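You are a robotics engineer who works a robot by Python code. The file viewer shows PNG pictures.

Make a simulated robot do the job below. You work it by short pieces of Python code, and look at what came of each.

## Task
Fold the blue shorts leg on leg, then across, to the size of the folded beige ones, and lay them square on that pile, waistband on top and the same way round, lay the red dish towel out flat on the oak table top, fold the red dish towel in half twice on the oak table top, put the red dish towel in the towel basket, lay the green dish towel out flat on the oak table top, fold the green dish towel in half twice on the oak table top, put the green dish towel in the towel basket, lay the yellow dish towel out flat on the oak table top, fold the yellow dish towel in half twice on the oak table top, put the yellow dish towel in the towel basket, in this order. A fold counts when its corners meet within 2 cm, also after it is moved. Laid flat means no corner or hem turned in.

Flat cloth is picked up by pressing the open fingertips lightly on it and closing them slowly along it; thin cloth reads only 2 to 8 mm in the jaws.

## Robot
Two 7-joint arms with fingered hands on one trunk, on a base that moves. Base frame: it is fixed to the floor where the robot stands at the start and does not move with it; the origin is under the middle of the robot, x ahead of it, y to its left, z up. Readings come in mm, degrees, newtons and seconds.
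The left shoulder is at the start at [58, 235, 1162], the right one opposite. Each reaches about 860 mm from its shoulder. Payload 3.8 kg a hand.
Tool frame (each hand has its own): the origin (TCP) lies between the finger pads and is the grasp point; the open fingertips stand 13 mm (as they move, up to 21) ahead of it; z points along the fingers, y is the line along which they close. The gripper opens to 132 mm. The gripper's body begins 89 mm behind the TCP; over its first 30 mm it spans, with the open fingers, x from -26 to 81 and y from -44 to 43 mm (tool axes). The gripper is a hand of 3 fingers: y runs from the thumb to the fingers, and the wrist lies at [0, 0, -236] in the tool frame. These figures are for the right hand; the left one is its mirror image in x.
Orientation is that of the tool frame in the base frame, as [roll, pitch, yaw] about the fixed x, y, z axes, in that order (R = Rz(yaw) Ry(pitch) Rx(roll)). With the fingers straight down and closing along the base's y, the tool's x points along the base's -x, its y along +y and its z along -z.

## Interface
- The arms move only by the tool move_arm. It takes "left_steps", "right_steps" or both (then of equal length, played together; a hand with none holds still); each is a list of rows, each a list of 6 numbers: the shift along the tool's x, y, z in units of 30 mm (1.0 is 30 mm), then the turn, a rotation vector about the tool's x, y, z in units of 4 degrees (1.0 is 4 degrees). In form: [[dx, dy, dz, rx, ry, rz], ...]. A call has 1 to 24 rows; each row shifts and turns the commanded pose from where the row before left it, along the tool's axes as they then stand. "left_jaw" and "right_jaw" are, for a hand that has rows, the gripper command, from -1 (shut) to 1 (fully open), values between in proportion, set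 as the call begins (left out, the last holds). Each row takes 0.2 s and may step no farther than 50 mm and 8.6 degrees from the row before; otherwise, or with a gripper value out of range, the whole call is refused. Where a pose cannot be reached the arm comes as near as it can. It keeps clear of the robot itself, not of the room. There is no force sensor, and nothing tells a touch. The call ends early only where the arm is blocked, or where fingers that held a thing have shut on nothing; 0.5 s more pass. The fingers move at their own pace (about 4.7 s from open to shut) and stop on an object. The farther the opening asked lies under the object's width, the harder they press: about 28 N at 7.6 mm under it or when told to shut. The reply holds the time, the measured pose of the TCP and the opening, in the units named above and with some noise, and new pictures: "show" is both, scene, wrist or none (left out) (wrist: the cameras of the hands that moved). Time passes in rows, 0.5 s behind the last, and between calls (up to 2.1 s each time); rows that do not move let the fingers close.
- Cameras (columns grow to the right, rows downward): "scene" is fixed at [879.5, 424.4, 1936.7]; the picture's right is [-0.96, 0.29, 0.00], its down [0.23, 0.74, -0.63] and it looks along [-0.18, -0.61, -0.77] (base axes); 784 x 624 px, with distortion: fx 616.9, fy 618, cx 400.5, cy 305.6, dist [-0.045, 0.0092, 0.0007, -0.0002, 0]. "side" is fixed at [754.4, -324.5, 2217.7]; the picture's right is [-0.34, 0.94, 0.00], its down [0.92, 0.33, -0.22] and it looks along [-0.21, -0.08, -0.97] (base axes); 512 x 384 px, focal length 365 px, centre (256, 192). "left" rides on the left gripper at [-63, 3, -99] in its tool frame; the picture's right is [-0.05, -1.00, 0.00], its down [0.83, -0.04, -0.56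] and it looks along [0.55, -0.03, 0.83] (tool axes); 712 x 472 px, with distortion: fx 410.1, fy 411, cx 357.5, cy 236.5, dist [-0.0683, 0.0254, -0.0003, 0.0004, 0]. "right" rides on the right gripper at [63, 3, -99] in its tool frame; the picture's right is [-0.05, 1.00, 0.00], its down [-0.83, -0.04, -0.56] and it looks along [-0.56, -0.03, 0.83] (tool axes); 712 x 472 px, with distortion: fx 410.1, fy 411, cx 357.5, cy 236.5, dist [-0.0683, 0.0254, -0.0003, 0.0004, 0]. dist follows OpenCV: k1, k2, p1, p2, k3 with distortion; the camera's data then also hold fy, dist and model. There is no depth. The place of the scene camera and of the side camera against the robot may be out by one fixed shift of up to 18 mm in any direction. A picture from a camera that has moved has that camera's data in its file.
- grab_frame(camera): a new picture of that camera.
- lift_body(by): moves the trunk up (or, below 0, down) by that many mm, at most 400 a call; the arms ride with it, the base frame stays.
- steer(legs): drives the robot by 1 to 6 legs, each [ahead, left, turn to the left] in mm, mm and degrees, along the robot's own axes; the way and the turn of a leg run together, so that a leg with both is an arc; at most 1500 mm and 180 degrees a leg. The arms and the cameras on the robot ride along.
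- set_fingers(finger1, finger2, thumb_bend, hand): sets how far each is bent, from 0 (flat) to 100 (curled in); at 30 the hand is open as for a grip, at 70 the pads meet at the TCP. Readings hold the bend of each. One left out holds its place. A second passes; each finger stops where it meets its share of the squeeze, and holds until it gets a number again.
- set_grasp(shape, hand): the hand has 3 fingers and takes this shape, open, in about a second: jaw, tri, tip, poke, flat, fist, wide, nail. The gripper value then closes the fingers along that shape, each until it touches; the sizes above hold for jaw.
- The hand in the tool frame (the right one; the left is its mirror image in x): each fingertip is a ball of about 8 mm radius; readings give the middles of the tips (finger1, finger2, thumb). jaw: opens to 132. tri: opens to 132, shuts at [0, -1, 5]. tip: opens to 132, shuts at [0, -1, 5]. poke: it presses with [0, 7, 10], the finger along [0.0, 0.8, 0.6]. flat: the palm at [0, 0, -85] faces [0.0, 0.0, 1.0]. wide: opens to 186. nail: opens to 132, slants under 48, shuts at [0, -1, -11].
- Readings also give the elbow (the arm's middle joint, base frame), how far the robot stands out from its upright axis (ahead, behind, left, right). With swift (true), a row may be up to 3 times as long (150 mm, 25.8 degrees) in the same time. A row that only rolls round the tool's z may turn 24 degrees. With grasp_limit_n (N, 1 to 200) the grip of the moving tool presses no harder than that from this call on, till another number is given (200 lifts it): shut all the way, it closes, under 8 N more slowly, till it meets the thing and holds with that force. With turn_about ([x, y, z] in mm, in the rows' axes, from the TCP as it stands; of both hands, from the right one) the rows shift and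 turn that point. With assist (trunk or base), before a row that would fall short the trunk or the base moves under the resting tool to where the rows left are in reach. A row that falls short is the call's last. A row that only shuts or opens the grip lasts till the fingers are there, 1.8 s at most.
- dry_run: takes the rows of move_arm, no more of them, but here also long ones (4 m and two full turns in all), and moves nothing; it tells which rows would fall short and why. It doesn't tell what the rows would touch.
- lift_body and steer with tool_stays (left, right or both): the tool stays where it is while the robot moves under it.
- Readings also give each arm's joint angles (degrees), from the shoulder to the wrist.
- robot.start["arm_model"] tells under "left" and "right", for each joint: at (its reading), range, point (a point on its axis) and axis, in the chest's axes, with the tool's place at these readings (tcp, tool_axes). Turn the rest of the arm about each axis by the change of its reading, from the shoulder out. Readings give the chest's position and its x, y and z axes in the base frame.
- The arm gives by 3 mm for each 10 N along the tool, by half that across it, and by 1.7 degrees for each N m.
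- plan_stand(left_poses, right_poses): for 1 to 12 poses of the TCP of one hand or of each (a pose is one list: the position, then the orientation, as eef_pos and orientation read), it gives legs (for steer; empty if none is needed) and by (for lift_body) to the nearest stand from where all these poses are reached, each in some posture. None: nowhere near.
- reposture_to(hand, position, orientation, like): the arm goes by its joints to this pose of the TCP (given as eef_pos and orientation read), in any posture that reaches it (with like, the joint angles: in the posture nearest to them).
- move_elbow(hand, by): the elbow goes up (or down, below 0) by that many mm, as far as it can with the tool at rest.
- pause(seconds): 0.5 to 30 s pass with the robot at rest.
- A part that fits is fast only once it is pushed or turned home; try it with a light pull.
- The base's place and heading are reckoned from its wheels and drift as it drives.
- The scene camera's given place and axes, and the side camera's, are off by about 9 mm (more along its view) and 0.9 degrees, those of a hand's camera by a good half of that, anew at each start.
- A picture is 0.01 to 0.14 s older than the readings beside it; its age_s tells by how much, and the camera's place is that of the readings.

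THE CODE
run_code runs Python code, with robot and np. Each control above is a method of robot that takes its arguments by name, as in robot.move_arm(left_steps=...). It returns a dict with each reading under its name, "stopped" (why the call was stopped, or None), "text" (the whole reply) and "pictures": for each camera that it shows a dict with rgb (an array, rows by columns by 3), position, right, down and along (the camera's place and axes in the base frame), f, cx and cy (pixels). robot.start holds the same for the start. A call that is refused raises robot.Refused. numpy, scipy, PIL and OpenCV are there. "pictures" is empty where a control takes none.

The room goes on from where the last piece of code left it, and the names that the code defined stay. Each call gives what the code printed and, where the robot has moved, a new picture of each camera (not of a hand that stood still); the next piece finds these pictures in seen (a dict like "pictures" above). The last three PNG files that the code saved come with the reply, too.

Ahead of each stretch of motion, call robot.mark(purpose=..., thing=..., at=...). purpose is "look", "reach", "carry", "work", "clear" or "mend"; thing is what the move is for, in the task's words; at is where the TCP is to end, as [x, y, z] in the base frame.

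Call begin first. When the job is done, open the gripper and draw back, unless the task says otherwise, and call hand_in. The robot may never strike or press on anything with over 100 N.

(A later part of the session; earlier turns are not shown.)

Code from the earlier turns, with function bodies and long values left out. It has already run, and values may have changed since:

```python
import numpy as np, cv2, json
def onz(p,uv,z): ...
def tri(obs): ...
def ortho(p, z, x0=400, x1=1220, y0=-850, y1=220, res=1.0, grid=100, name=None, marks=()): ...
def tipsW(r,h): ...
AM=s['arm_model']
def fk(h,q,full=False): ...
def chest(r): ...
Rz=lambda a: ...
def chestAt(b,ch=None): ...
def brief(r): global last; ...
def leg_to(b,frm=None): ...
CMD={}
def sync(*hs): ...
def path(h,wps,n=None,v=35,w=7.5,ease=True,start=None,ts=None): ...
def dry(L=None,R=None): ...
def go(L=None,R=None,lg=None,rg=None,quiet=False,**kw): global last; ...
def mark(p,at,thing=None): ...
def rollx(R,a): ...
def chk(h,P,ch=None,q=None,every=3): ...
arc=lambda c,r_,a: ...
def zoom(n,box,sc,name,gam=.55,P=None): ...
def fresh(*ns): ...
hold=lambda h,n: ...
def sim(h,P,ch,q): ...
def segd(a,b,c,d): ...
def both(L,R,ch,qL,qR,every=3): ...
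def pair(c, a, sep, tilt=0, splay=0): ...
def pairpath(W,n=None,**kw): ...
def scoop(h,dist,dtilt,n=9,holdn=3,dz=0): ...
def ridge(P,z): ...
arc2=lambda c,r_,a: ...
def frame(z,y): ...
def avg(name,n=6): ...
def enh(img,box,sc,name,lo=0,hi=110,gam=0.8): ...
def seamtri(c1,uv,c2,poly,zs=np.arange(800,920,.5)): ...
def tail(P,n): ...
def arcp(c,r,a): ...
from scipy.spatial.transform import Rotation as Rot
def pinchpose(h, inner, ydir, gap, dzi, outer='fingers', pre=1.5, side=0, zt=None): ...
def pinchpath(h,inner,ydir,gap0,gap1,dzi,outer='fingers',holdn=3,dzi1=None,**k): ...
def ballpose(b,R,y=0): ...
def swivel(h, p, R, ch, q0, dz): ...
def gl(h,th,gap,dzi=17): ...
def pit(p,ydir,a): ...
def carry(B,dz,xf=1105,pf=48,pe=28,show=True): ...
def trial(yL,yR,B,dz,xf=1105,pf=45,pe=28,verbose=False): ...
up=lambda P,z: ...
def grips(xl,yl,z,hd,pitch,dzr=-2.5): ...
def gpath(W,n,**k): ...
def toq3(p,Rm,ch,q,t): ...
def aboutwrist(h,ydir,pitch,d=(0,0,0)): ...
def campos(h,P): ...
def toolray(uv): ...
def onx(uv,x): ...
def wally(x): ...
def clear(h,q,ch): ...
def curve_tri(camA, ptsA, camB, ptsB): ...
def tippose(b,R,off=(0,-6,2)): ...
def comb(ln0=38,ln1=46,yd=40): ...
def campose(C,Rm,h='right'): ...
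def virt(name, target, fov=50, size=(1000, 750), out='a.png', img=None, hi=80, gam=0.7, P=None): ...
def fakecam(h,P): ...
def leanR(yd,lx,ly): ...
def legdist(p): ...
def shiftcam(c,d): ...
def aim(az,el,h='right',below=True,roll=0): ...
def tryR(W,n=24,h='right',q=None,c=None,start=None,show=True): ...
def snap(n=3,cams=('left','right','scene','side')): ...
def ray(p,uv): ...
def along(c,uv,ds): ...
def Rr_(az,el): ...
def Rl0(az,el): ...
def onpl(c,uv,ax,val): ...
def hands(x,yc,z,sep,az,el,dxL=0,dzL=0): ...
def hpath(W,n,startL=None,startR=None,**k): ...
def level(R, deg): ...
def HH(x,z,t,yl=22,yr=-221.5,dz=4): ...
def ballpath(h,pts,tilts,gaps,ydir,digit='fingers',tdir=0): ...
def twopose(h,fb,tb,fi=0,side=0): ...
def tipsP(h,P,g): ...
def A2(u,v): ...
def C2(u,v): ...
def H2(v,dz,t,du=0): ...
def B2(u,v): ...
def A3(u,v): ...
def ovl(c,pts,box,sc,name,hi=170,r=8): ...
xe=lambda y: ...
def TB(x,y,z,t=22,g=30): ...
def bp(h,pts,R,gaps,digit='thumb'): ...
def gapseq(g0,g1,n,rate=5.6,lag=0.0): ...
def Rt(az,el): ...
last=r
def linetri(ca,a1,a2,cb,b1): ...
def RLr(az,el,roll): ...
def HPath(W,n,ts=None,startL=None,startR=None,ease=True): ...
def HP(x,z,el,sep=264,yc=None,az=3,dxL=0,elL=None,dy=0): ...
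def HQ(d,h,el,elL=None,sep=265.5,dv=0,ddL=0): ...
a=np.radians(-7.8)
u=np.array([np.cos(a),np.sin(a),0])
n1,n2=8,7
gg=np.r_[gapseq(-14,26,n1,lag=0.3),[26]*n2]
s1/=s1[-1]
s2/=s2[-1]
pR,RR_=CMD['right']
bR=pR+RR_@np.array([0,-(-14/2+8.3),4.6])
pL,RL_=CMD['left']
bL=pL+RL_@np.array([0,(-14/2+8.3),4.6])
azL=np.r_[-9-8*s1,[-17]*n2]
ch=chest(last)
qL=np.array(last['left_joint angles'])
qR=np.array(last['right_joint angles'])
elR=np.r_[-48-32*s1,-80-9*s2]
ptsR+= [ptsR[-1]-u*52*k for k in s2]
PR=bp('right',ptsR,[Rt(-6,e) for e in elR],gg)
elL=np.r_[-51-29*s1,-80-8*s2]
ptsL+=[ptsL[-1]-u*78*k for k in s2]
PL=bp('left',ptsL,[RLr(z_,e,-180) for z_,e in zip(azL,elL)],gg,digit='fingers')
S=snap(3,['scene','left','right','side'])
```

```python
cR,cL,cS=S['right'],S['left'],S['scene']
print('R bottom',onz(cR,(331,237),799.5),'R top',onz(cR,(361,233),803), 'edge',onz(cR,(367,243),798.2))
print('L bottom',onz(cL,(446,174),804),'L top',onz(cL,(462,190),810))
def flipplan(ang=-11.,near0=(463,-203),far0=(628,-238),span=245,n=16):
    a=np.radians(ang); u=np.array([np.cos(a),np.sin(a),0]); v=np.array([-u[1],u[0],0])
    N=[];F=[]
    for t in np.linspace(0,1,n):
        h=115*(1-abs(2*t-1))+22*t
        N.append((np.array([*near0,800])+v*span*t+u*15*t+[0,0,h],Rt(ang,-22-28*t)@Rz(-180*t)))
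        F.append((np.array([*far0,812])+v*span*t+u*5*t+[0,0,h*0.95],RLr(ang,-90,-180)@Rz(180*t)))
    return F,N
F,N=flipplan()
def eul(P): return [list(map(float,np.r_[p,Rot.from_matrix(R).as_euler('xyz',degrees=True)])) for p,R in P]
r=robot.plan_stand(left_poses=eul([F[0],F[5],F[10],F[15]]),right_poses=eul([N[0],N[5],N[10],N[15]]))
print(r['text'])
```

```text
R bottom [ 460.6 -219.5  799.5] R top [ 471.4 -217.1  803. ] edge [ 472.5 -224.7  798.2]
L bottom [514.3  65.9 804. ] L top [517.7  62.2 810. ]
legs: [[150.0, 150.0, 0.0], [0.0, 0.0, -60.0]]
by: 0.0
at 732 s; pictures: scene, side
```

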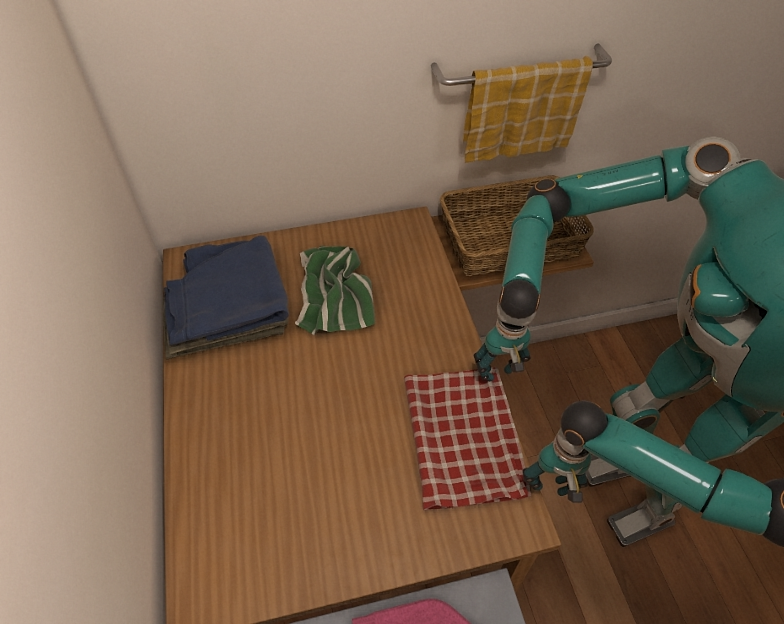

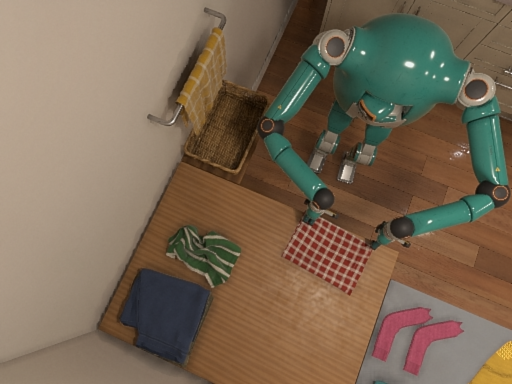

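```python
b0=np.array(last['robot x, y, heading']); c,Rc=chest(last)
CHB=(Rz(-b0[2])@(c-np.array([b0[0],b0[1],0])),Rz(-b0[2])@Rc)
def evalb(b,F,N,qL,qR,verbose=False):
    ch=chestAt(b,CHB)
    # approach from the present posture
    out=[]
    res={}
    for h,P,q in(('left',F,qL),('right',N,qR)):
        p0,R0,_,_=fk(h,q,True); st=(ch[0]+ch[1]@p0,ch[1]@R0)
        A=path(h,[P[0]],n=6,start=st,ease=False)
        res[h]=sim(h,A+list(P),ch,q)[6:]
    err=max(o[0] for h in res for o in res[h])
    mar=min(np.min(np.minimum(o[1]-np.array(AM[h]['range'])[:,0],np.array(AM[h]['range'])[:,1]-o[1])) for h in res for o in res[h])
    ax0=ch[0]+ch[1]@np.array([0,0,-330]); ax1=ch[0]+ch[1]@np.array([0,0,60])
    tors=min(min(segd(o[2],o[3],ax0,ax1),segd(o[3],o[4],ax0,ax1)) for h in res for o in res[h])
    aa=min(min(segd(a[2],a[3],b_[2],b_[3]),segd(a[3],a[4],b_[2],b_[3]),segd(a[2],a[3],b_[3],b_[4])) for a,b_ in zip(res['left'],res['right']))
    if verbose:
        for a,b_ in list(zip(res['left'],res['right']))[::3]: print(round(a[0]),a[1].round(),a[2].round(),'|',round(b_[0]),b_[1].round(),b_[2].round())
    return round(err),round(mar),round(tors),round(aa)
qL=np.array(last['left_joint angles']); qR=np.array(last['right_joint angles'])
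import itertools,time
t0=time.time();out=[]
for x,y,th in itertools.product([0,40,80,120],[-150,-80,-10,60],[-15,-30,-45,-60]):
    e=evalb((x,y,th),F,N,qL,qR)
    if e[0]<2: out.append(((x,y,th),e))
print(time.time()-t0)
for o in sorted(out,key=lambda o:-min(o[1][1]*10,o[1][2]))[:25]: print(o)
```

```text
5.48846435546875
((80, 60, -30), (0, 15, 251, 262))
((80, -10, -30), (0, 12, 229, 260))
((120, 60, -45), (0, 12, 217, 280))
((40, -10, -30), (0, 11, 267, 243))
((80, 60, -45), (0, 9, 247, 275))
((0, -10, -30), (0, 8, 267, 217))
((120, 60, -30), (0, 8, 217, 272))
((40, -80, -15), (0, 6, 260, 200))
((40, 60, -45), (0, 6, 244, 266))
((120, -10, -30), (0, 6, 191, 271))
((0, 60, -45), (0, 3, 238, 249))
((120, -80, -30), (0, 2, 183, 268))
((120, -10, -45), (0, 2, 191, 280))
((80, -80, -30), (0, 1, 221, 255))
((120, 60, -60), (0, 1, 202, 281))
((80, -150, -15), (0, 0, 219, 215))
((80, -80, -15), (0, 0, 222, 230))
((80, -10, -45), (0, 0, 229, 276))
((80, 60, -60), (0, 0, 207, 281))
((120, -150, -15), (0, 0, 181, 238))
((120, -80, -15), (0, 0, 184, 249))
((120, -10, -15), (0, 0, 192, 255))
at 732 s; pictures: none, as the robot has not moved
```

```python
for b in [(60,10,-30),(60,20,-27),(40,-10,-28)]:
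    print(b,evalb(b,F,N,qL,qR,True))
```

```text
0 [  93.   24.  -69.   47. -100.   83.   61.] [ 507.   33. 1088.] | 0 [ 60.  34. -86. 118. -26. -80.  92.] [ 129. -431.  941.]
0 [ 93.  36. -69.  63. -97.  87.  29.] [ 537.   91. 1113.] | 0 [ 77.  27. -90. 122.  -6. -92.  60.] [ 214. -407. 1001.]
0 [ 94.  47. -67.  74. -93.  91.  -6.] [ 551.  141. 1140.] | 0 [ 95.  21. -90. 121.  16. -96.  33.] [ 278. -364. 1085.]
0 [ 92.  55. -67.  80. -92.  91. -44.] [ 554.  186. 1145.] | 0 [108.  13. -93. 113.  33. -90.   5.] [ 308. -309. 1147.]
0 [ 86.  60. -67.  84. -93.  86. -83.] [ 551.  227. 1132.] | 0 [ 116.    3. -100.  100.   43.  -78.  -26.] [ 319. -243. 1169.]
0 [  81.   65.  -69.   86.  -94.   80. -123.] [ 544.  263. 1121.] | 0 [ 120.   -8. -105.   84.   55.  -66.  -63.] [ 317. -178. 1169.]
(60, 10, -30) (0, 15, 252, 254)
0 [  96.   14.  -70.   33. -100.   82.   54.] [ 475.   15. 1093.] | 0 [ 58.  38. -85. 120. -27. -80.  93.] [ 134. -432.  945.]
0 [ 96.  29. -69.  55. -98.  87.  25.] [ 518.   83. 1114.] | 0 [ 75.  32. -89. 125.  -7. -93.  61.] [ 219. -408. 1000.]
0 [ 97.  40. -68.  67. -94.  91.  -9.] [ 537.  135. 1139.] | 0 [ 93.  25. -89. 124.  15. -98.  33.] [ 285. -365. 1081.]
0 [ 94.  48. -67.  74. -93.  91. -46.] [ 544.  182. 1143.] | 0 [106.  17. -93. 116.  32. -92.   5.] [ 317. -311. 1143.]
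0 [ 89.  54. -68.  79. -94.  87. -84.] [ 543.  224. 1128.] | 0 [ 114.    7. -100.  103.   42.  -81.  -25.] [ 331. -246. 1166.]
0 [  84.   59.  -70.   81.  -95.   82. -124.] [ 538.  261. 1115.] | 0 [ 119.   -4. -106.   88.   53.  -68.  -61.] [ 330. -181. 1170.]
(60, 20, -27) (0, 17, 255, 249)
0 [  93.   23.  -69.   42. -100.   83.   55.] [ 482.   20. 1090.] | 0 [ 63.  31. -87. 115. -24. -82.  94.] [ 144. -436.  944.]
0 [ 94.  35. -69.  59. -97.  87.  24.] [ 512.   81. 1114.] | 0 [ 79.  25. -90. 118.  -4. -93.  63.] [ 222. -407. 1008.]
0 [ 95.  45. -67.  69. -93.  91. -12.] [ 525.  130. 1141.] | 0 [ 97.  18. -90. 117.  19. -95.  34.] [ 279. -362. 1093.]
0 [ 93.  53. -67.  75. -92.  91. -49.] [ 528.  175. 1145.] | 0 [110.  11. -93. 108.  35. -88.   5.] [ 302. -307. 1153.]
0 [ 87.  59. -68.  79. -93.  86. -88.] [ 525.  215. 1131.] | 0 [ 117.    1. -100.   94.   46.  -76.  -27.] [ 308. -242. 1170.]
0 [  82.   63.  -69.   80.  -93.   81. -129.] [ 518.  248. 1119.] | 0 [ 120.  -10. -105.   77.   57.  -65.  -66.] [ 302. -178. 1163.]
(40, -10, -28) (0, 13, 267, 240)
at 732 s; pictures: none, as the robot has not moved
```

```python
a=np.radians(-10); u=np.array([np.cos(a),np.sin(a),0])
p,R=CMD['right']; f0=p+R@np.array([0,26/2+8.3,4.6]); print(f0)
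f1=np.array([506,-199,808.8])
pts=[f0+[5,2,3],np.r_[f1[:2],818],np.r_[f1[:2],812],f1,f1]+[f1-u*d for d in (4,11,18,24,27,27)]
els=[-92,-95,-97]+[-97]*8
PR=bp('right',pts,[Rt(-8,e) for e in els],[26]*len(pts),digit='fingers')
pl,Rl=CMD['left']
PL=path('left',[(pl+[-5,0,45],RLr(0,-89,-180))],n=5); PL=tail(PL,len(PR)) if len(tail(PL,len(PR)))==len(PR) else PL+[PL[-1]]*(len(PR)-len(PL))
print(len(PL),len(PR))
mark('work',list(PR[-1][0].round()))
if dry(PL,PR):
    go(PL,PR)
    S=snap(3,['scene','left','right','side'])
    ortho(S['scene'],806,420,740,-280,120,0.4,20,'a.png')
```

```text
[ 490.2 -204.1  818.7]
11 11
every row is in reach
t 734.3 stopped None base [-59.7, -99.8, -0.1] chest [-44.8, -97.3, 1147.1] trunk [-442.0, 39.0]
  left [472.5, 61.6, 869.3] [-179.0, -0.1, -89.8] gap 27.3 q [ 88.  52. -67.  91. -97.  88.  57.] el [ 281.  295. 1118.]
  right [459.9, -190.7, 814.8] [-173.1, 0.1, 81.9] gap 26.1 q [ 79.  35. -56.  78.  74. -97.  63.] el [ 291. -419. 1042.]
  err left [ 0.5  0.8 -0.5] [-0.1 -0.   0.2] gap 27.3 tipz [862.9 863.7 865.9]
  err right [ 0.9  0.7 -1.2] [-0.1 -0.1 -0.1] gap 26.1 tipz [806.9 807.6 813.5]
at 734 s; pictures: scene, right, left, side, a.png
```

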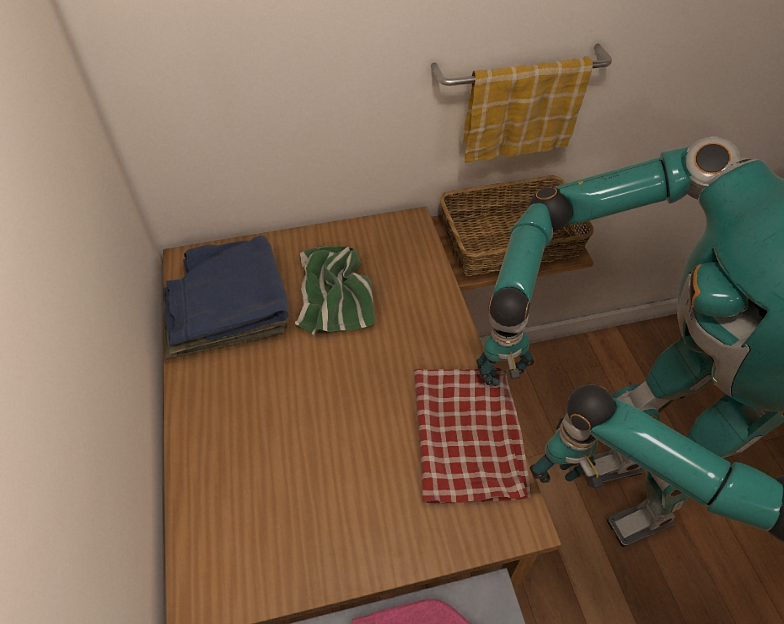

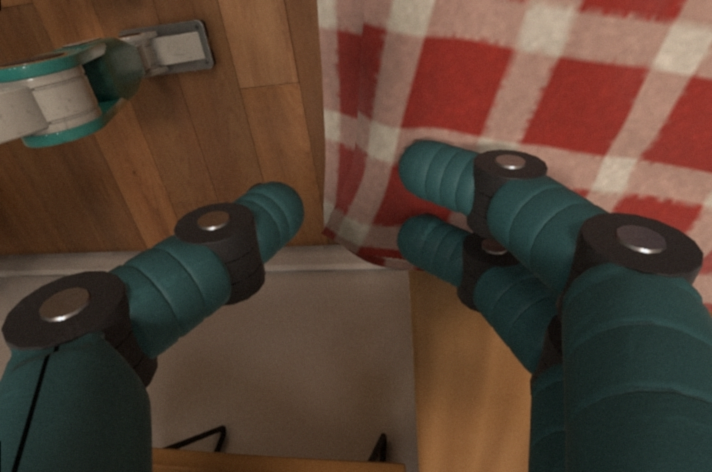

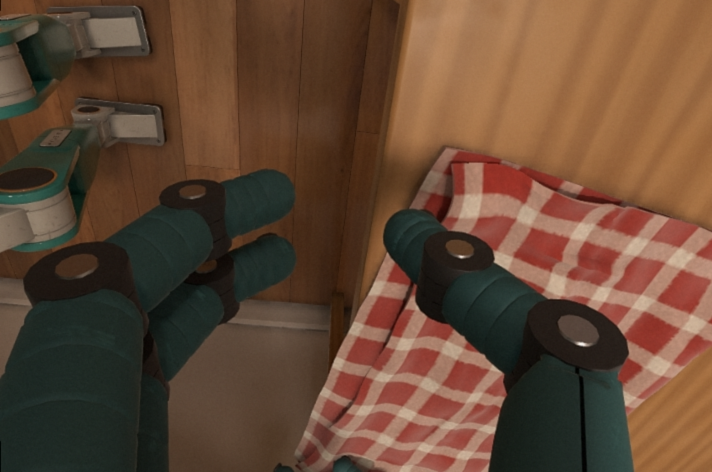

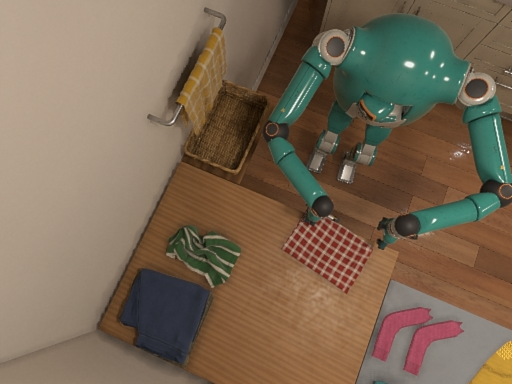

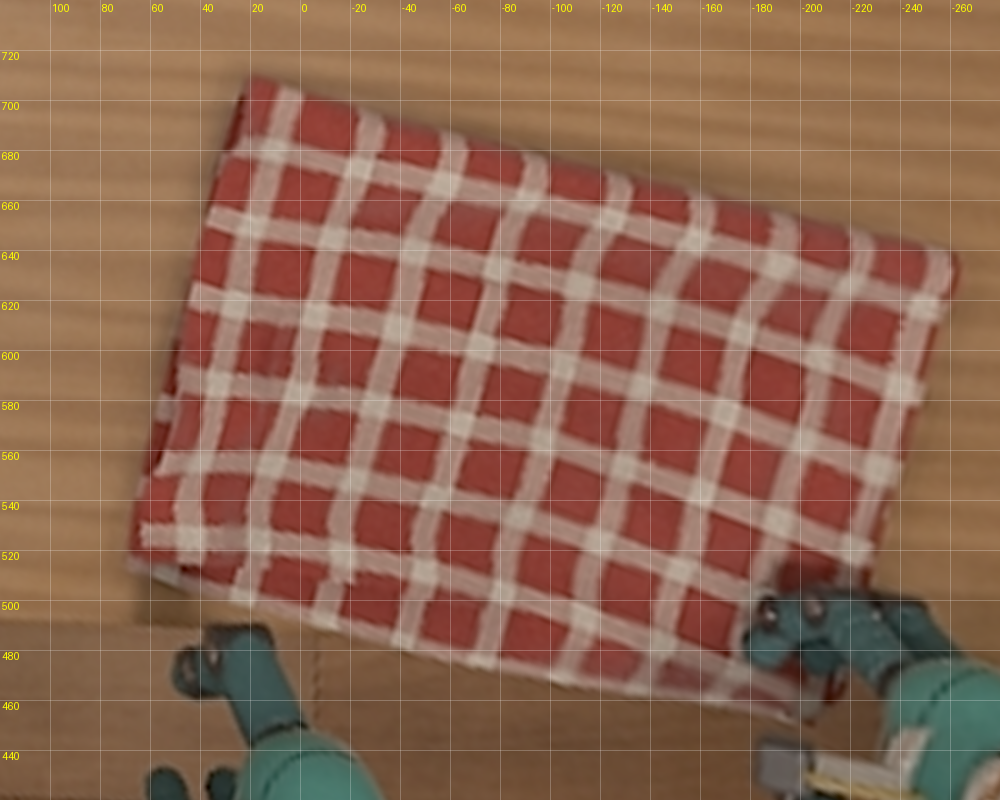

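```python
mark('reach',[440,-195,830])
p,R=CMD['right']
PR=path('right',[(p+[-3,0,22],Rt(-8,-92)),(p+[-15,0,60],Rt(2,-70))],n=6)
pl,Rl=CMD['left']
PL=path('left',[(pl+[5,-10,15],RLr(0,-90,-180))],n=6)
go(PL,PR,lg=36,rg=50)
S0=snap(3,['scene','right'])
enh(S0['right']['rgb'],(150,0,560,300),2.5,'a.png',0,170,0.8)
r=robot.steer(legs=[leg_to((60,15,-29))]); last=r; sync(); brief(r)
S=snap(3,['scene','left','right','side'])
ovl(S['scene'],list(tipsW(last,'left'))+list(tipsW(last,'right')),(380,280,560,520),4,'b.png')
```

```text
t 735.9 stopped None base [-59.7, -99.8, -0.1] chest [-44.1, -97.3, 1146.4] trunk [-442.0, 39.0]
  left [477.4, 51.6, 883.8] [-180.0, 0.2, -89.9] gap 36.7 q [ 90.  50. -67.  88. -95.  90.  57.] el [ 289.  283. 1124.]
  right [444.9, -190.2, 874.3] [160.2, -0.2, 92.1] gap 49.9 q [ 78.  46. -58. 112.  57. -93.  74.] el [ 276. -477. 1061.]
  err left [ 0.4  0.8 -1. ] [0.2 0.  0.1] gap 36.7 tipz [879.1 879.1 879.6]
  err right [ 0.9  1.2 -1.7] [0.2 0.2 0.1] gap 49.9 tipz [880.8 880.1 859.3]
t 738.1 stopped None base [58.8, 20.7, -29.2] chest [73.7, 9.4, 1146.4] trunk [-442.0, 40.0]
  left [602.2, -114.1, 883.9] [180.0, 0.2, -118.9] gap 36.7 q [ 90.  50. -67.  88. -95.  90.  57.] el [ 549.  179. 1124.]
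  right [456.0, -309.9, 874.3] [160.3, -0.2, 63.0] gap 49.9 q [ 78.  46. -58. 112.  57. -93.  74.] el [ 169. -479. 1062.]
at 738 s; pictures: scene, right, left, side, a.png, b.png
```

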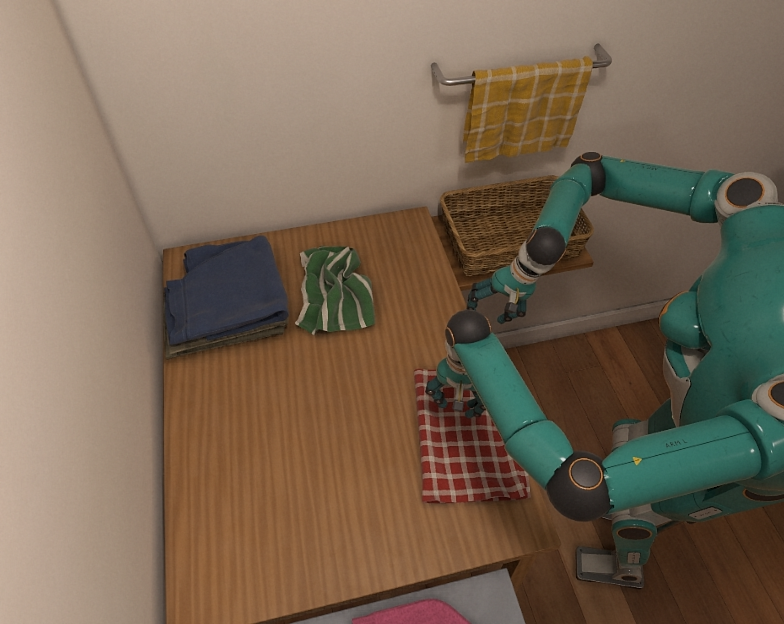

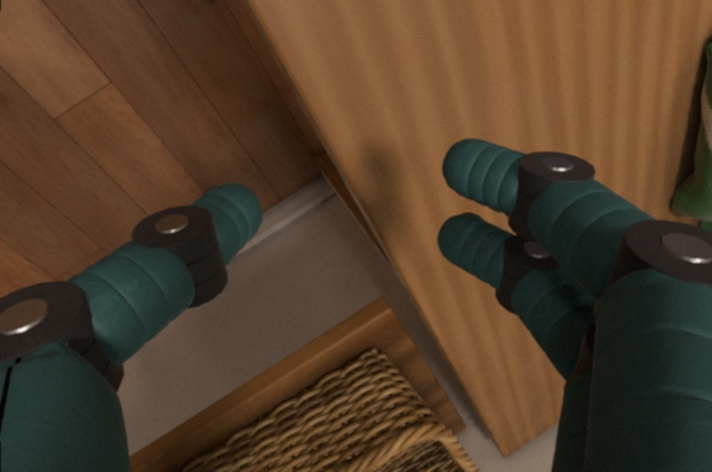

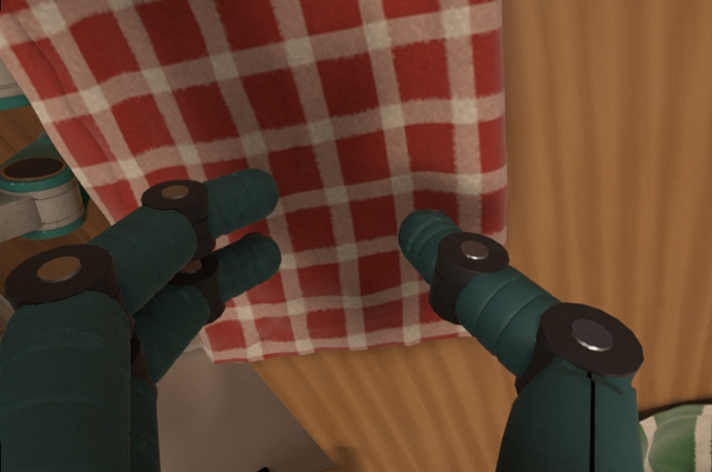

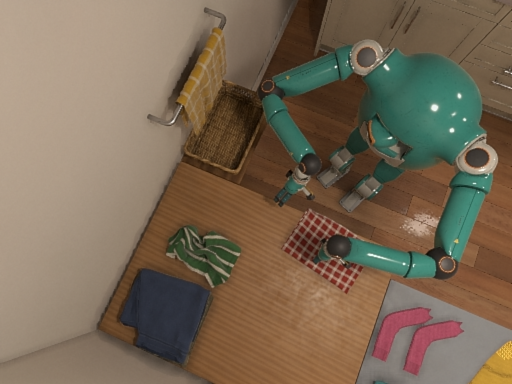

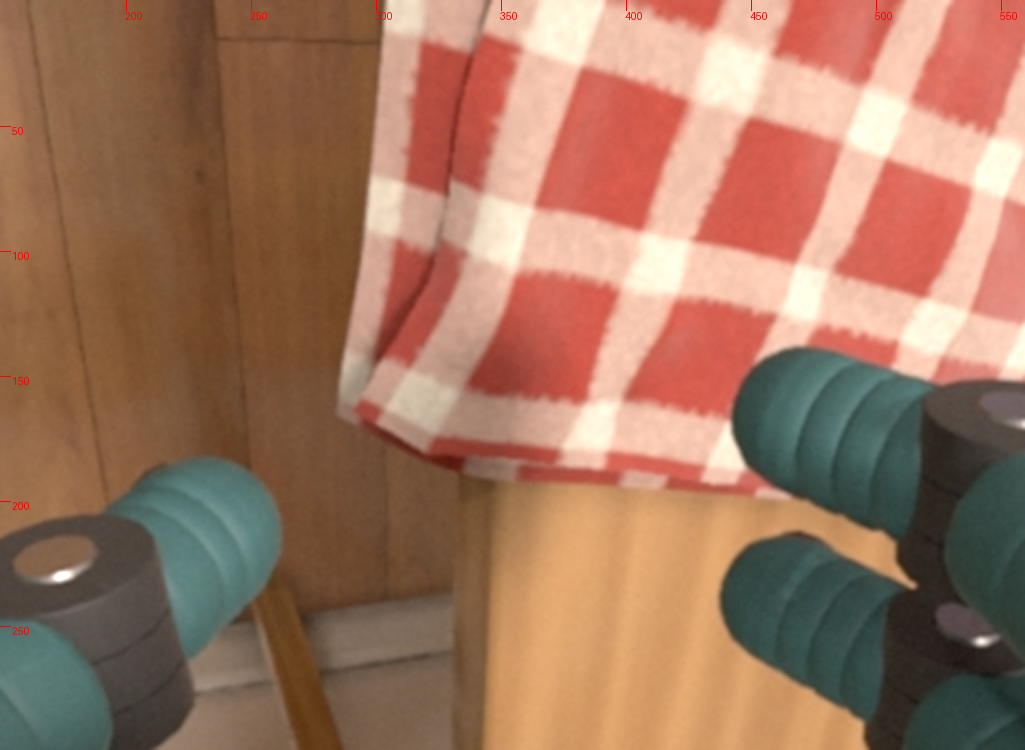

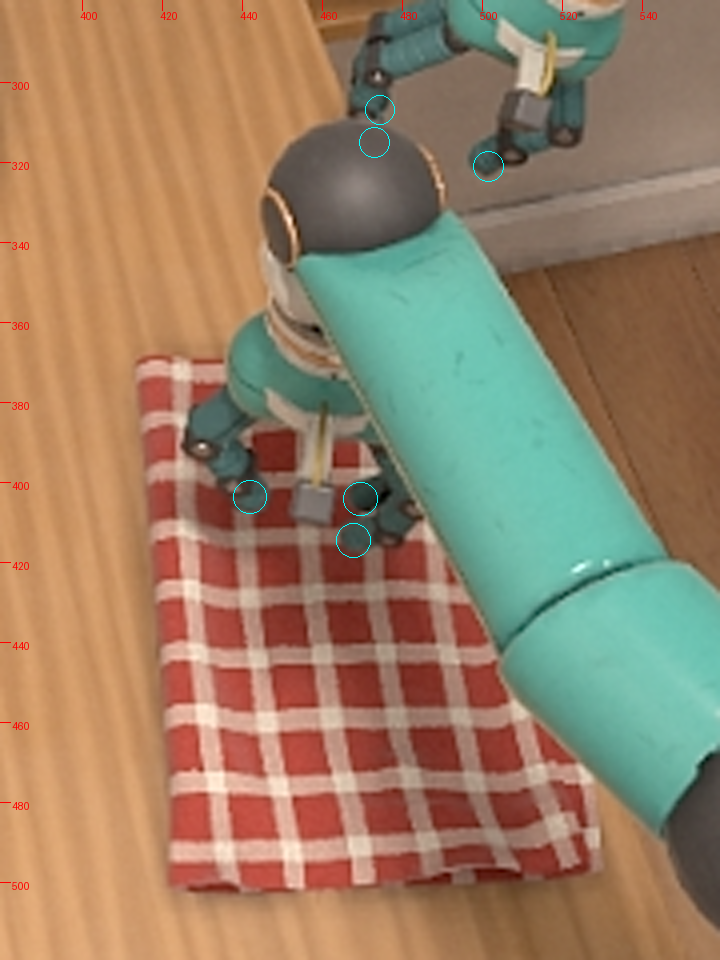

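```python
enh(S['left']['rgb'],(170,290,330,400),6,'a.png',0,170,0.8)
enh(S0['scene']['rgb'],(400,340,540,410),8,'b.png',0,170,0.8)
enh(S['side']['rgb'],(275,200,345,270),12,'c.png',0,170,0.8)
print(tri([(S0['right'],(284,164)),(S['left'],(208,361))]))
print(tri([(S0['right'],(293,166.5)),(S['left'],(213,363))]))
print('edge L cam',[onz(S['left'],p,802.5).round(1) for p in [(252,364),(338,468)]])
print('edge R cam',[onz(S['right'],p,798.2).round(1) for p in [(265,20),(330,160),(400,280),(500,452)]])
```

```text
(array([ 442.6, -210. ,  793.5]), [5.624511745734451, 5.6245117457344005])
(array([ 446.4, -211.4,  795.3]), [5.884777922804525, 5.884777922804615])
edge L cam [array([ 476.7, -224.3,  802.5]), array([ 465.5, -372.2,  802.5])]
edge R cam [array([ 471.8, -267.7,  798.2]), array([ 463.1, -329.3,  798.2]), array([ 458.3, -417.5,  798.2]), array([ 442.2, -710.1,  798.2])]
at 738 s; pictures: a.png, b.png, c.png
```

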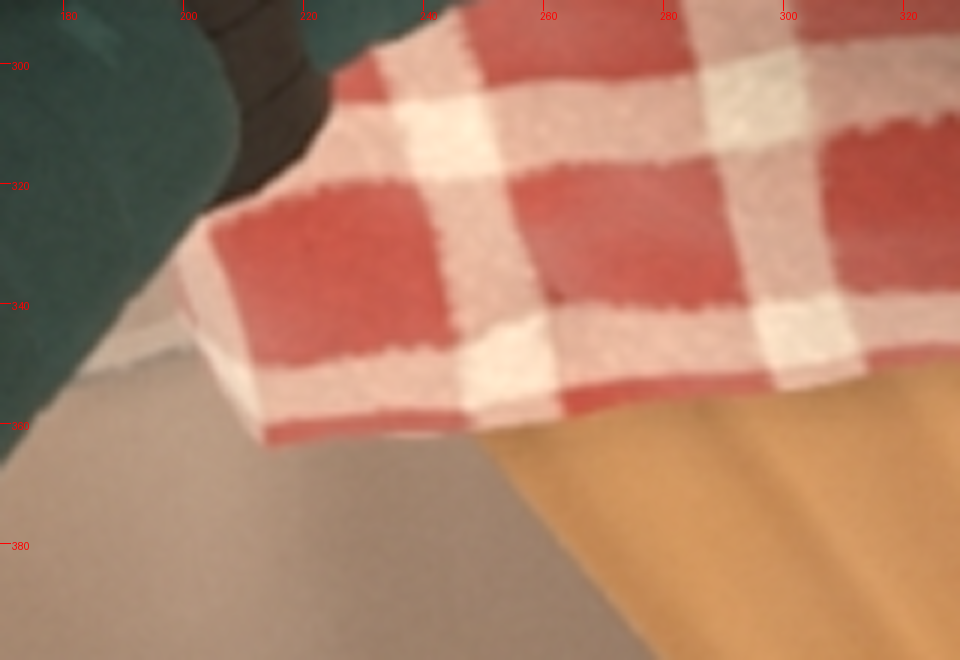

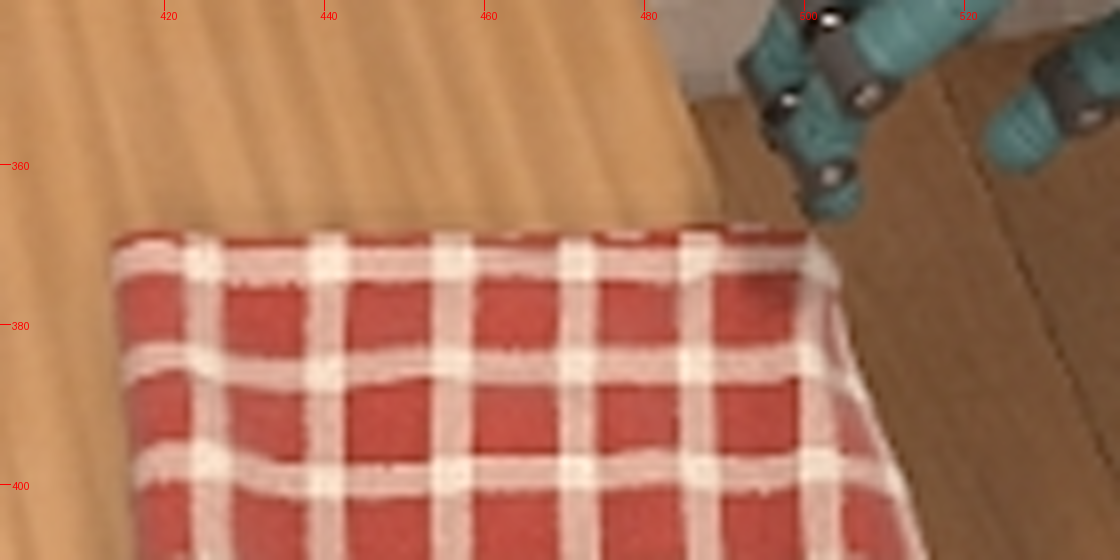

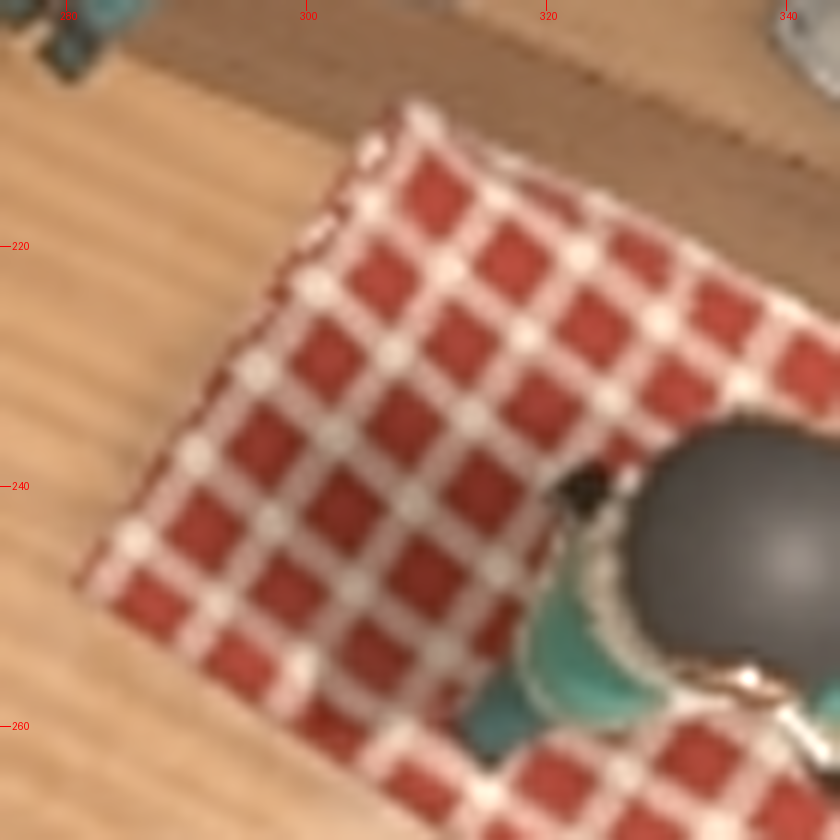

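```python
AZ=-12.5; a=np.radians(AZ); u=np.array([np.cos(a),np.sin(a),0]); v=np.array([-u[1],u[0],0])
RN=Rt(AZ,-20); RF=RLr(AZ,-90,-180)
tb=np.array([418,-181,758.])
end=bp('right',[tb],RN,[50])[0]
PR=path('right',[((415,-235,835),Rt(-18,-42)),end],n=11)
PL=path('left',[((622,-232,850),RF)],n=11)
ch=chest(last); qL=np.array(last['left_joint angles']); qR=np.array(last['right_joint angles'])
both(PL,PR,ch,qL,qR,3)
print([tipsP('right',P,50).round().tolist() for P in PR[2::2]])
if dry(PL,PR):
    go(PL,PR)
    S=snap(3,['scene','left','right','side'])
    enh(S['right']['rgb'],(150,0,560,330),2.5,'a.png',0,170,0.8)
    enh(S['left']['rgb'],(150,60,560,400),2.5,'b.png',0,170,0.8)
```

```text
0 L 0 [ 603. -120.  882.] [ 90.  49. -67.  87. -96.  90.  57.] R 0 [ 450. -303.  872.] [ 77.  47. -59. 116.  54. -92.  76.] elR [ 164. -480. 1057.] d 274
3 L 0 [ 609. -155.  872.] [ 92.  42. -68.  78. -97.  89.  60.] R 0 [ 422. -263.  852.] [ 71.  46. -68. 131.  29. -93.  86.] elR [ 148. -476. 1024.] d 312
6 L 0 [ 615. -191.  862.] [ 93.  35. -68.  67. -98.  88.  62.] R 0 [ 415. -225.  828.] [ 66.  41. -81. 133.  -0. -93.  90.] elR [ 142. -454.  981.] d 336
9 L 0 [ 621. -226.  852.] [ 95.  27. -69.  54. -98.  87.  62.] R 0 [ 422. -188.  797.] [ 60.  34. -93. 123. -28. -90.  96.] elR [ 135. -424.  939.] d 344
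10 L 0 [ 622. -232.  850.] [ 96.  26. -69.  51. -98.  87.  61.] R 0 [ 425. -183.  791.] [ 60.  33. -94. 121. -32. -89.  97.] elR [ 135. -418.  933.] d 345
[[[462.0, -277.0, 873.0], [452.0, -299.0, 873.0], [405.0, -266.0, 838.0]], [[447.0, -248.0, 863.0], [439.0, -271.0, 863.0], [396.0, -242.0, 819.0]], [[441.0, -220.0, 851.0], [434.0, -243.0, 851.0], [399.0, -219.0, 798.0]], [[440.0, -194.0, 835.0], [434.0, -217.0, 834.0], [407.0, -197.0, 776.0]], [[443.0, -174.0, 820.0], [438.0, -198.0, 820.0], [418.0, -181.0, 758.0]]]
every row is in reach
t 741.3 stopped None base [59.1, 20.9, -29.3] chest [73.9, 9.2, 1146.2] trunk [-442.0, 40.0]
  left [622.7, -232.3, 849.5] [-179.9, 0.1, -102.6] gap 36.7 q [ 96.  26. -69.  51. -98.  87.  61.] el [ 511.   44. 1108.]
  right [424.1, -182.8, 790.7] [110.1, 0.2, 77.6] gap 50.3 q [ 60.  33. -94. 121. -32. -89.  97.] el [ 135. -418.  933.]
  err left [ 0.7 -0.3 -0.5] [ 0.1 -0.1 -0.1] gap 36.7 tipz [844.8 844.7 845.3]
  err right [-0.8 -0.3 -0.2] [-0.2  0.1  0.1] gap 50.3 tipz [819.8 819.1 757.6]
at 741 s; pictures: scene, right, left, side, a.png, b.png
```

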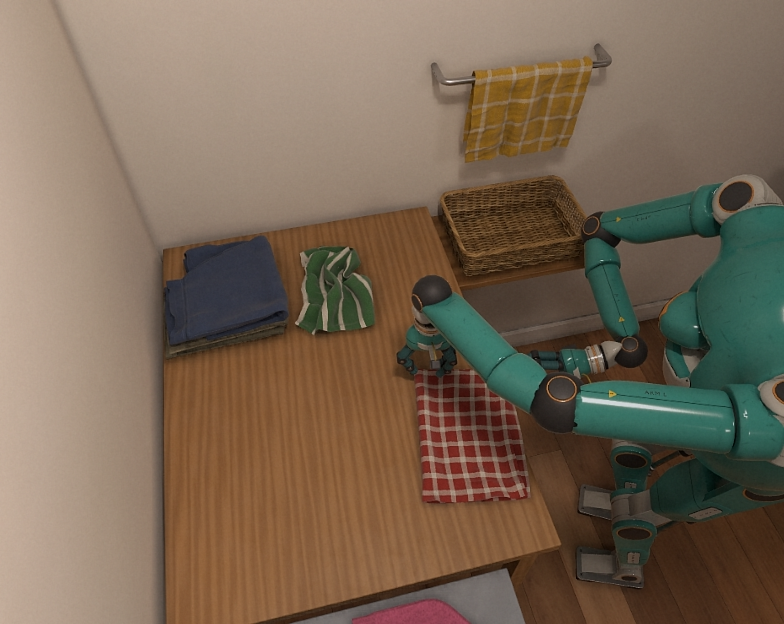

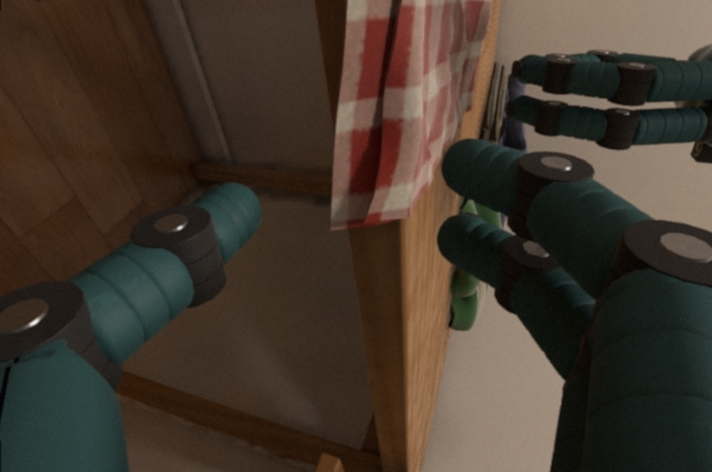

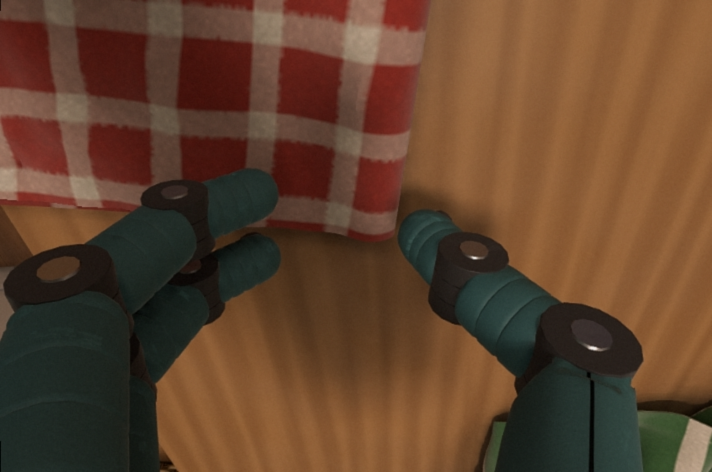

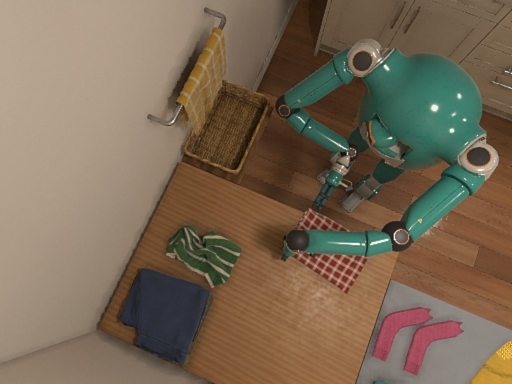

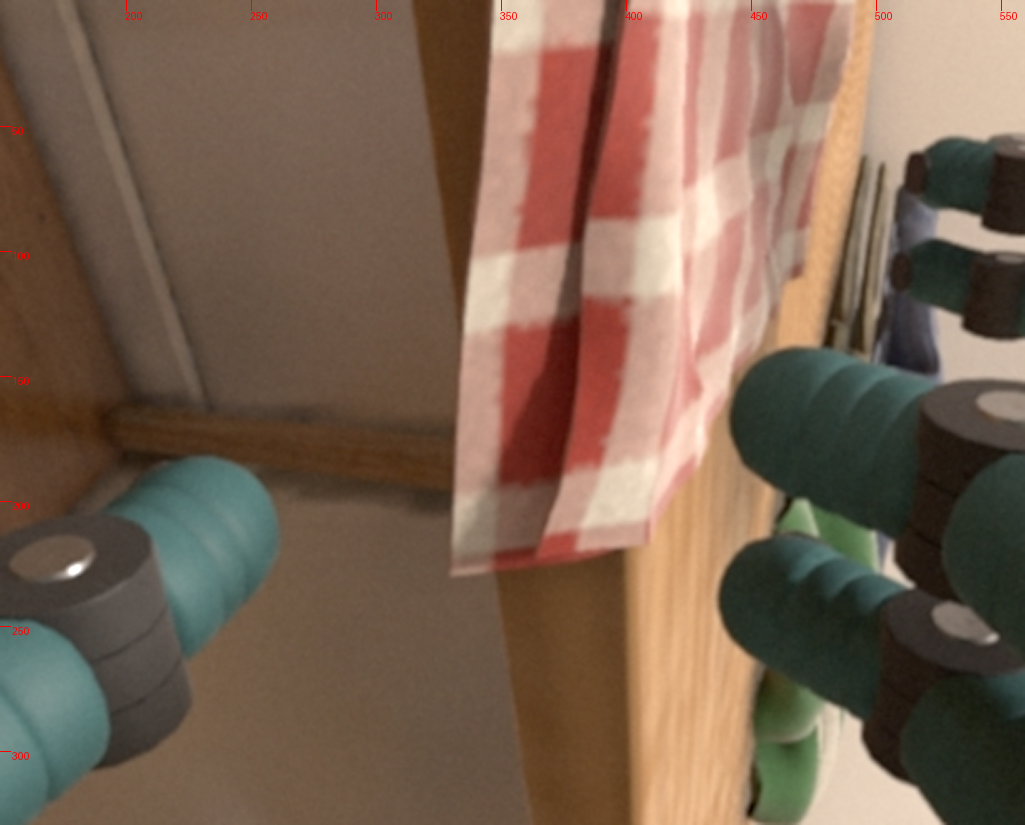

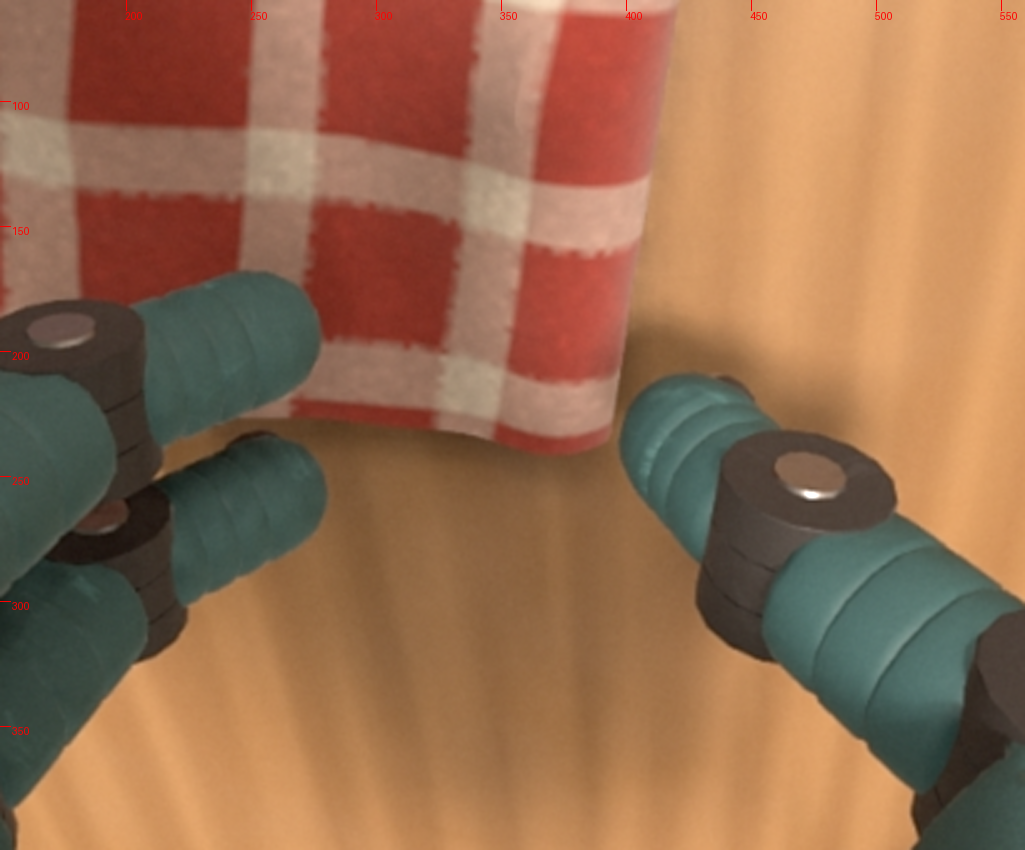

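```python
print('bottom',tri([(S0['right'],(284,164)),(S['right'],(330,230))]))
print('top',tri([(S0['right'],(293,166.5)),(S['right'],(364,223))]))
print('hem stripe8 bottom',tri([(S0['right'],(297,81)),(S['right'],(337,117))]))
print('hem stripe8 top',tri([(S0['right'],(328,86)),(S['right'],(383,103))]))
print('top sq',tri([(S0['right'],(317,159)),(S['right'],(396,196))]))
print('edge top',onz(S['right'],(400,220),798.2), onz(S['right'],(403,330),798.2))
print('loop crest corner',tri([(S['left'],(370,241)),(S['right'],(468,110))]))
for z in (806,812,818):
    print(z,[onz(S['left'],p,z).round(1) for p in [(394,232),(370,241),(337,236),(255,227),(406,150),(418,65)]])
```

```text
bottom (array([ 444.4, -212.3,  771.7]), [1.284901527669895, 1.2849015276699114])
top (array([ 446.9, -208.5,  784.7]), [1.5747679561823285, 1.5747679561823469])
hem stripe8 bottom (array([ 453.3, -170.8,  777.6]), [1.8364421517742509, 1.8364421517742409])
hem stripe8 top (array([ 464.5, -171.4,  789. ]), [2.014209520559956, 2.014209520559942])
top sq (array([ 456.6, -202.4,  794.1]), [1.6922330964415526, 1.6922330964415448])
edge top [ 447.3 -202.4  798.2] [ 443.2 -265.8  798.2]
loop crest corner (array([ 629.5, -264.2,  797.7]), [3.4885819705654795, 3.4885819705654644])
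806 [array([ 639.3, -259.8,  806. ]), array([ 628.7, -262.6,  806. ]), array([ 615.4, -257.8,  806. ]), array([ 582.7, -247.7,  806. ]), array([ 647.8, -224.7,  806. ]), array([ 654.9, -195.5,  806. ])]
812 [array([ 639.2, -255.8,  812. ]), array([ 629.1, -258.5,  812. ]), array([ 616.4, -253.9,  812. ]), array([ 585.1, -244.3,  812. ]), array([ 647.5, -222.2,  812. ]), array([ 654.2, -194.3,  812. ])]
818 [array([ 639.2, -251.9,  818. ]), array([ 629.6, -254.4,  818. ]), array([ 617.4, -250. ,  818. ]), array([ 587.5, -240.8,  818. ]), array([ 647.1, -219.7,  818. ]), array([ 653.6, -193. ,  818. ])]
at 741 s; pictures: none, as the robot has not moved
```

```python
c=S['right']; print(c['position'])
enh(c['rgb'],(300,180,460,472),3,'a.png',0,150,0.8)
for uv in [(400,225),(403,330),(406,440),(349,235),(361,330),(374,440),(315,5)]:
    X=onpl(c,uv,0,473.0); X=onpl(c,uv,0,xe(X[1])); print(uv,X.round(1))
print(onz(S0['right'],(345,200),798.2),onz(S0['right'],(343,295),798.2))
```

```text
[ 350.6 -106.   829.5]
(400, 225) [ 472.5 -230.4  789.9]
(403, 330) [ 468.  -308.6  789.8]
(406, 440) [ 457.7 -463.7  790.2]
(349, 235) [ 471.8 -242.   764.7]
(361, 330) [ 467.4 -319.3  763.6]
(374, 440) [ 456.  -486.5  760.8]
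(315, 5) [ 477.1 -143.6  764.7]
[ 467.2 -224.9  798.2] [ 464.5 -284.1  798.2]
at 741 s; pictures: a.png
```

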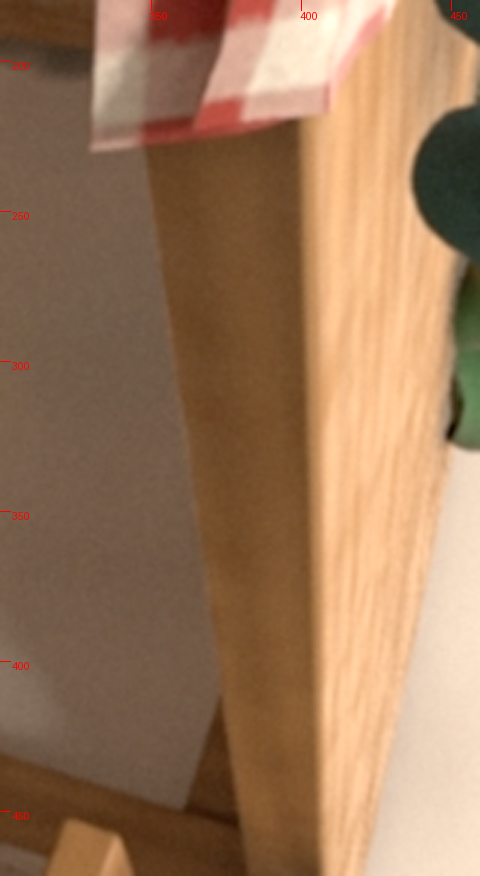

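```python
def yl(x): return -190.0-0.2*(x-459)
pts=[(428,755),(444,752),(457,752),(463,756),(463.5,764),(463,773),(461,782),(459,789),(458,792)]
pts=[(x,yl(x) if i<3 else -190.5,z) for i,(x,z) in enumerate(pts)]
gg=gapseq(50,60,len(pts),lag=0.3)
PR=bp('right',pts,RN,gg)
mark('reach',list(PR[-1][0].round()))
go(None,PR,rg=60)
S=snap(3,['scene','left','right','side'])
enh(S['right']['rgb'],(100,0,520,330),2.5,'a.png',0,170,0.8)
enh(S['side']['rgb'],(285,180,345,240),12,'b.png',0,170,0.8)
```

```text
t 743.6 stopped None base [59.1, 20.9, -29.3] chest [73.8, 9.3, 1146.4] trunk [-442.0, 40.0]
  left [622.6, -232.2, 849.8] [-179.9, 0.1, -102.6] gap 36.7 q [ 96.  26. -69.  51. -98.  87.  61.] el [ 511.   45. 1108.]
  right [466.2, -192.2, 829.7] [110.2, 0.1, 77.6] gap 59.3 q [ 66.  34. -89. 121. -24. -87.  95.] el [ 160. -425.  960.]
  err right [-0.4  0.2  0.1] [-0.1  0.2  0.1] gap 59.3 tipz [863.4 863.6 791.7]
at 744 s; pictures: scene, right, side, a.png, b.png
```

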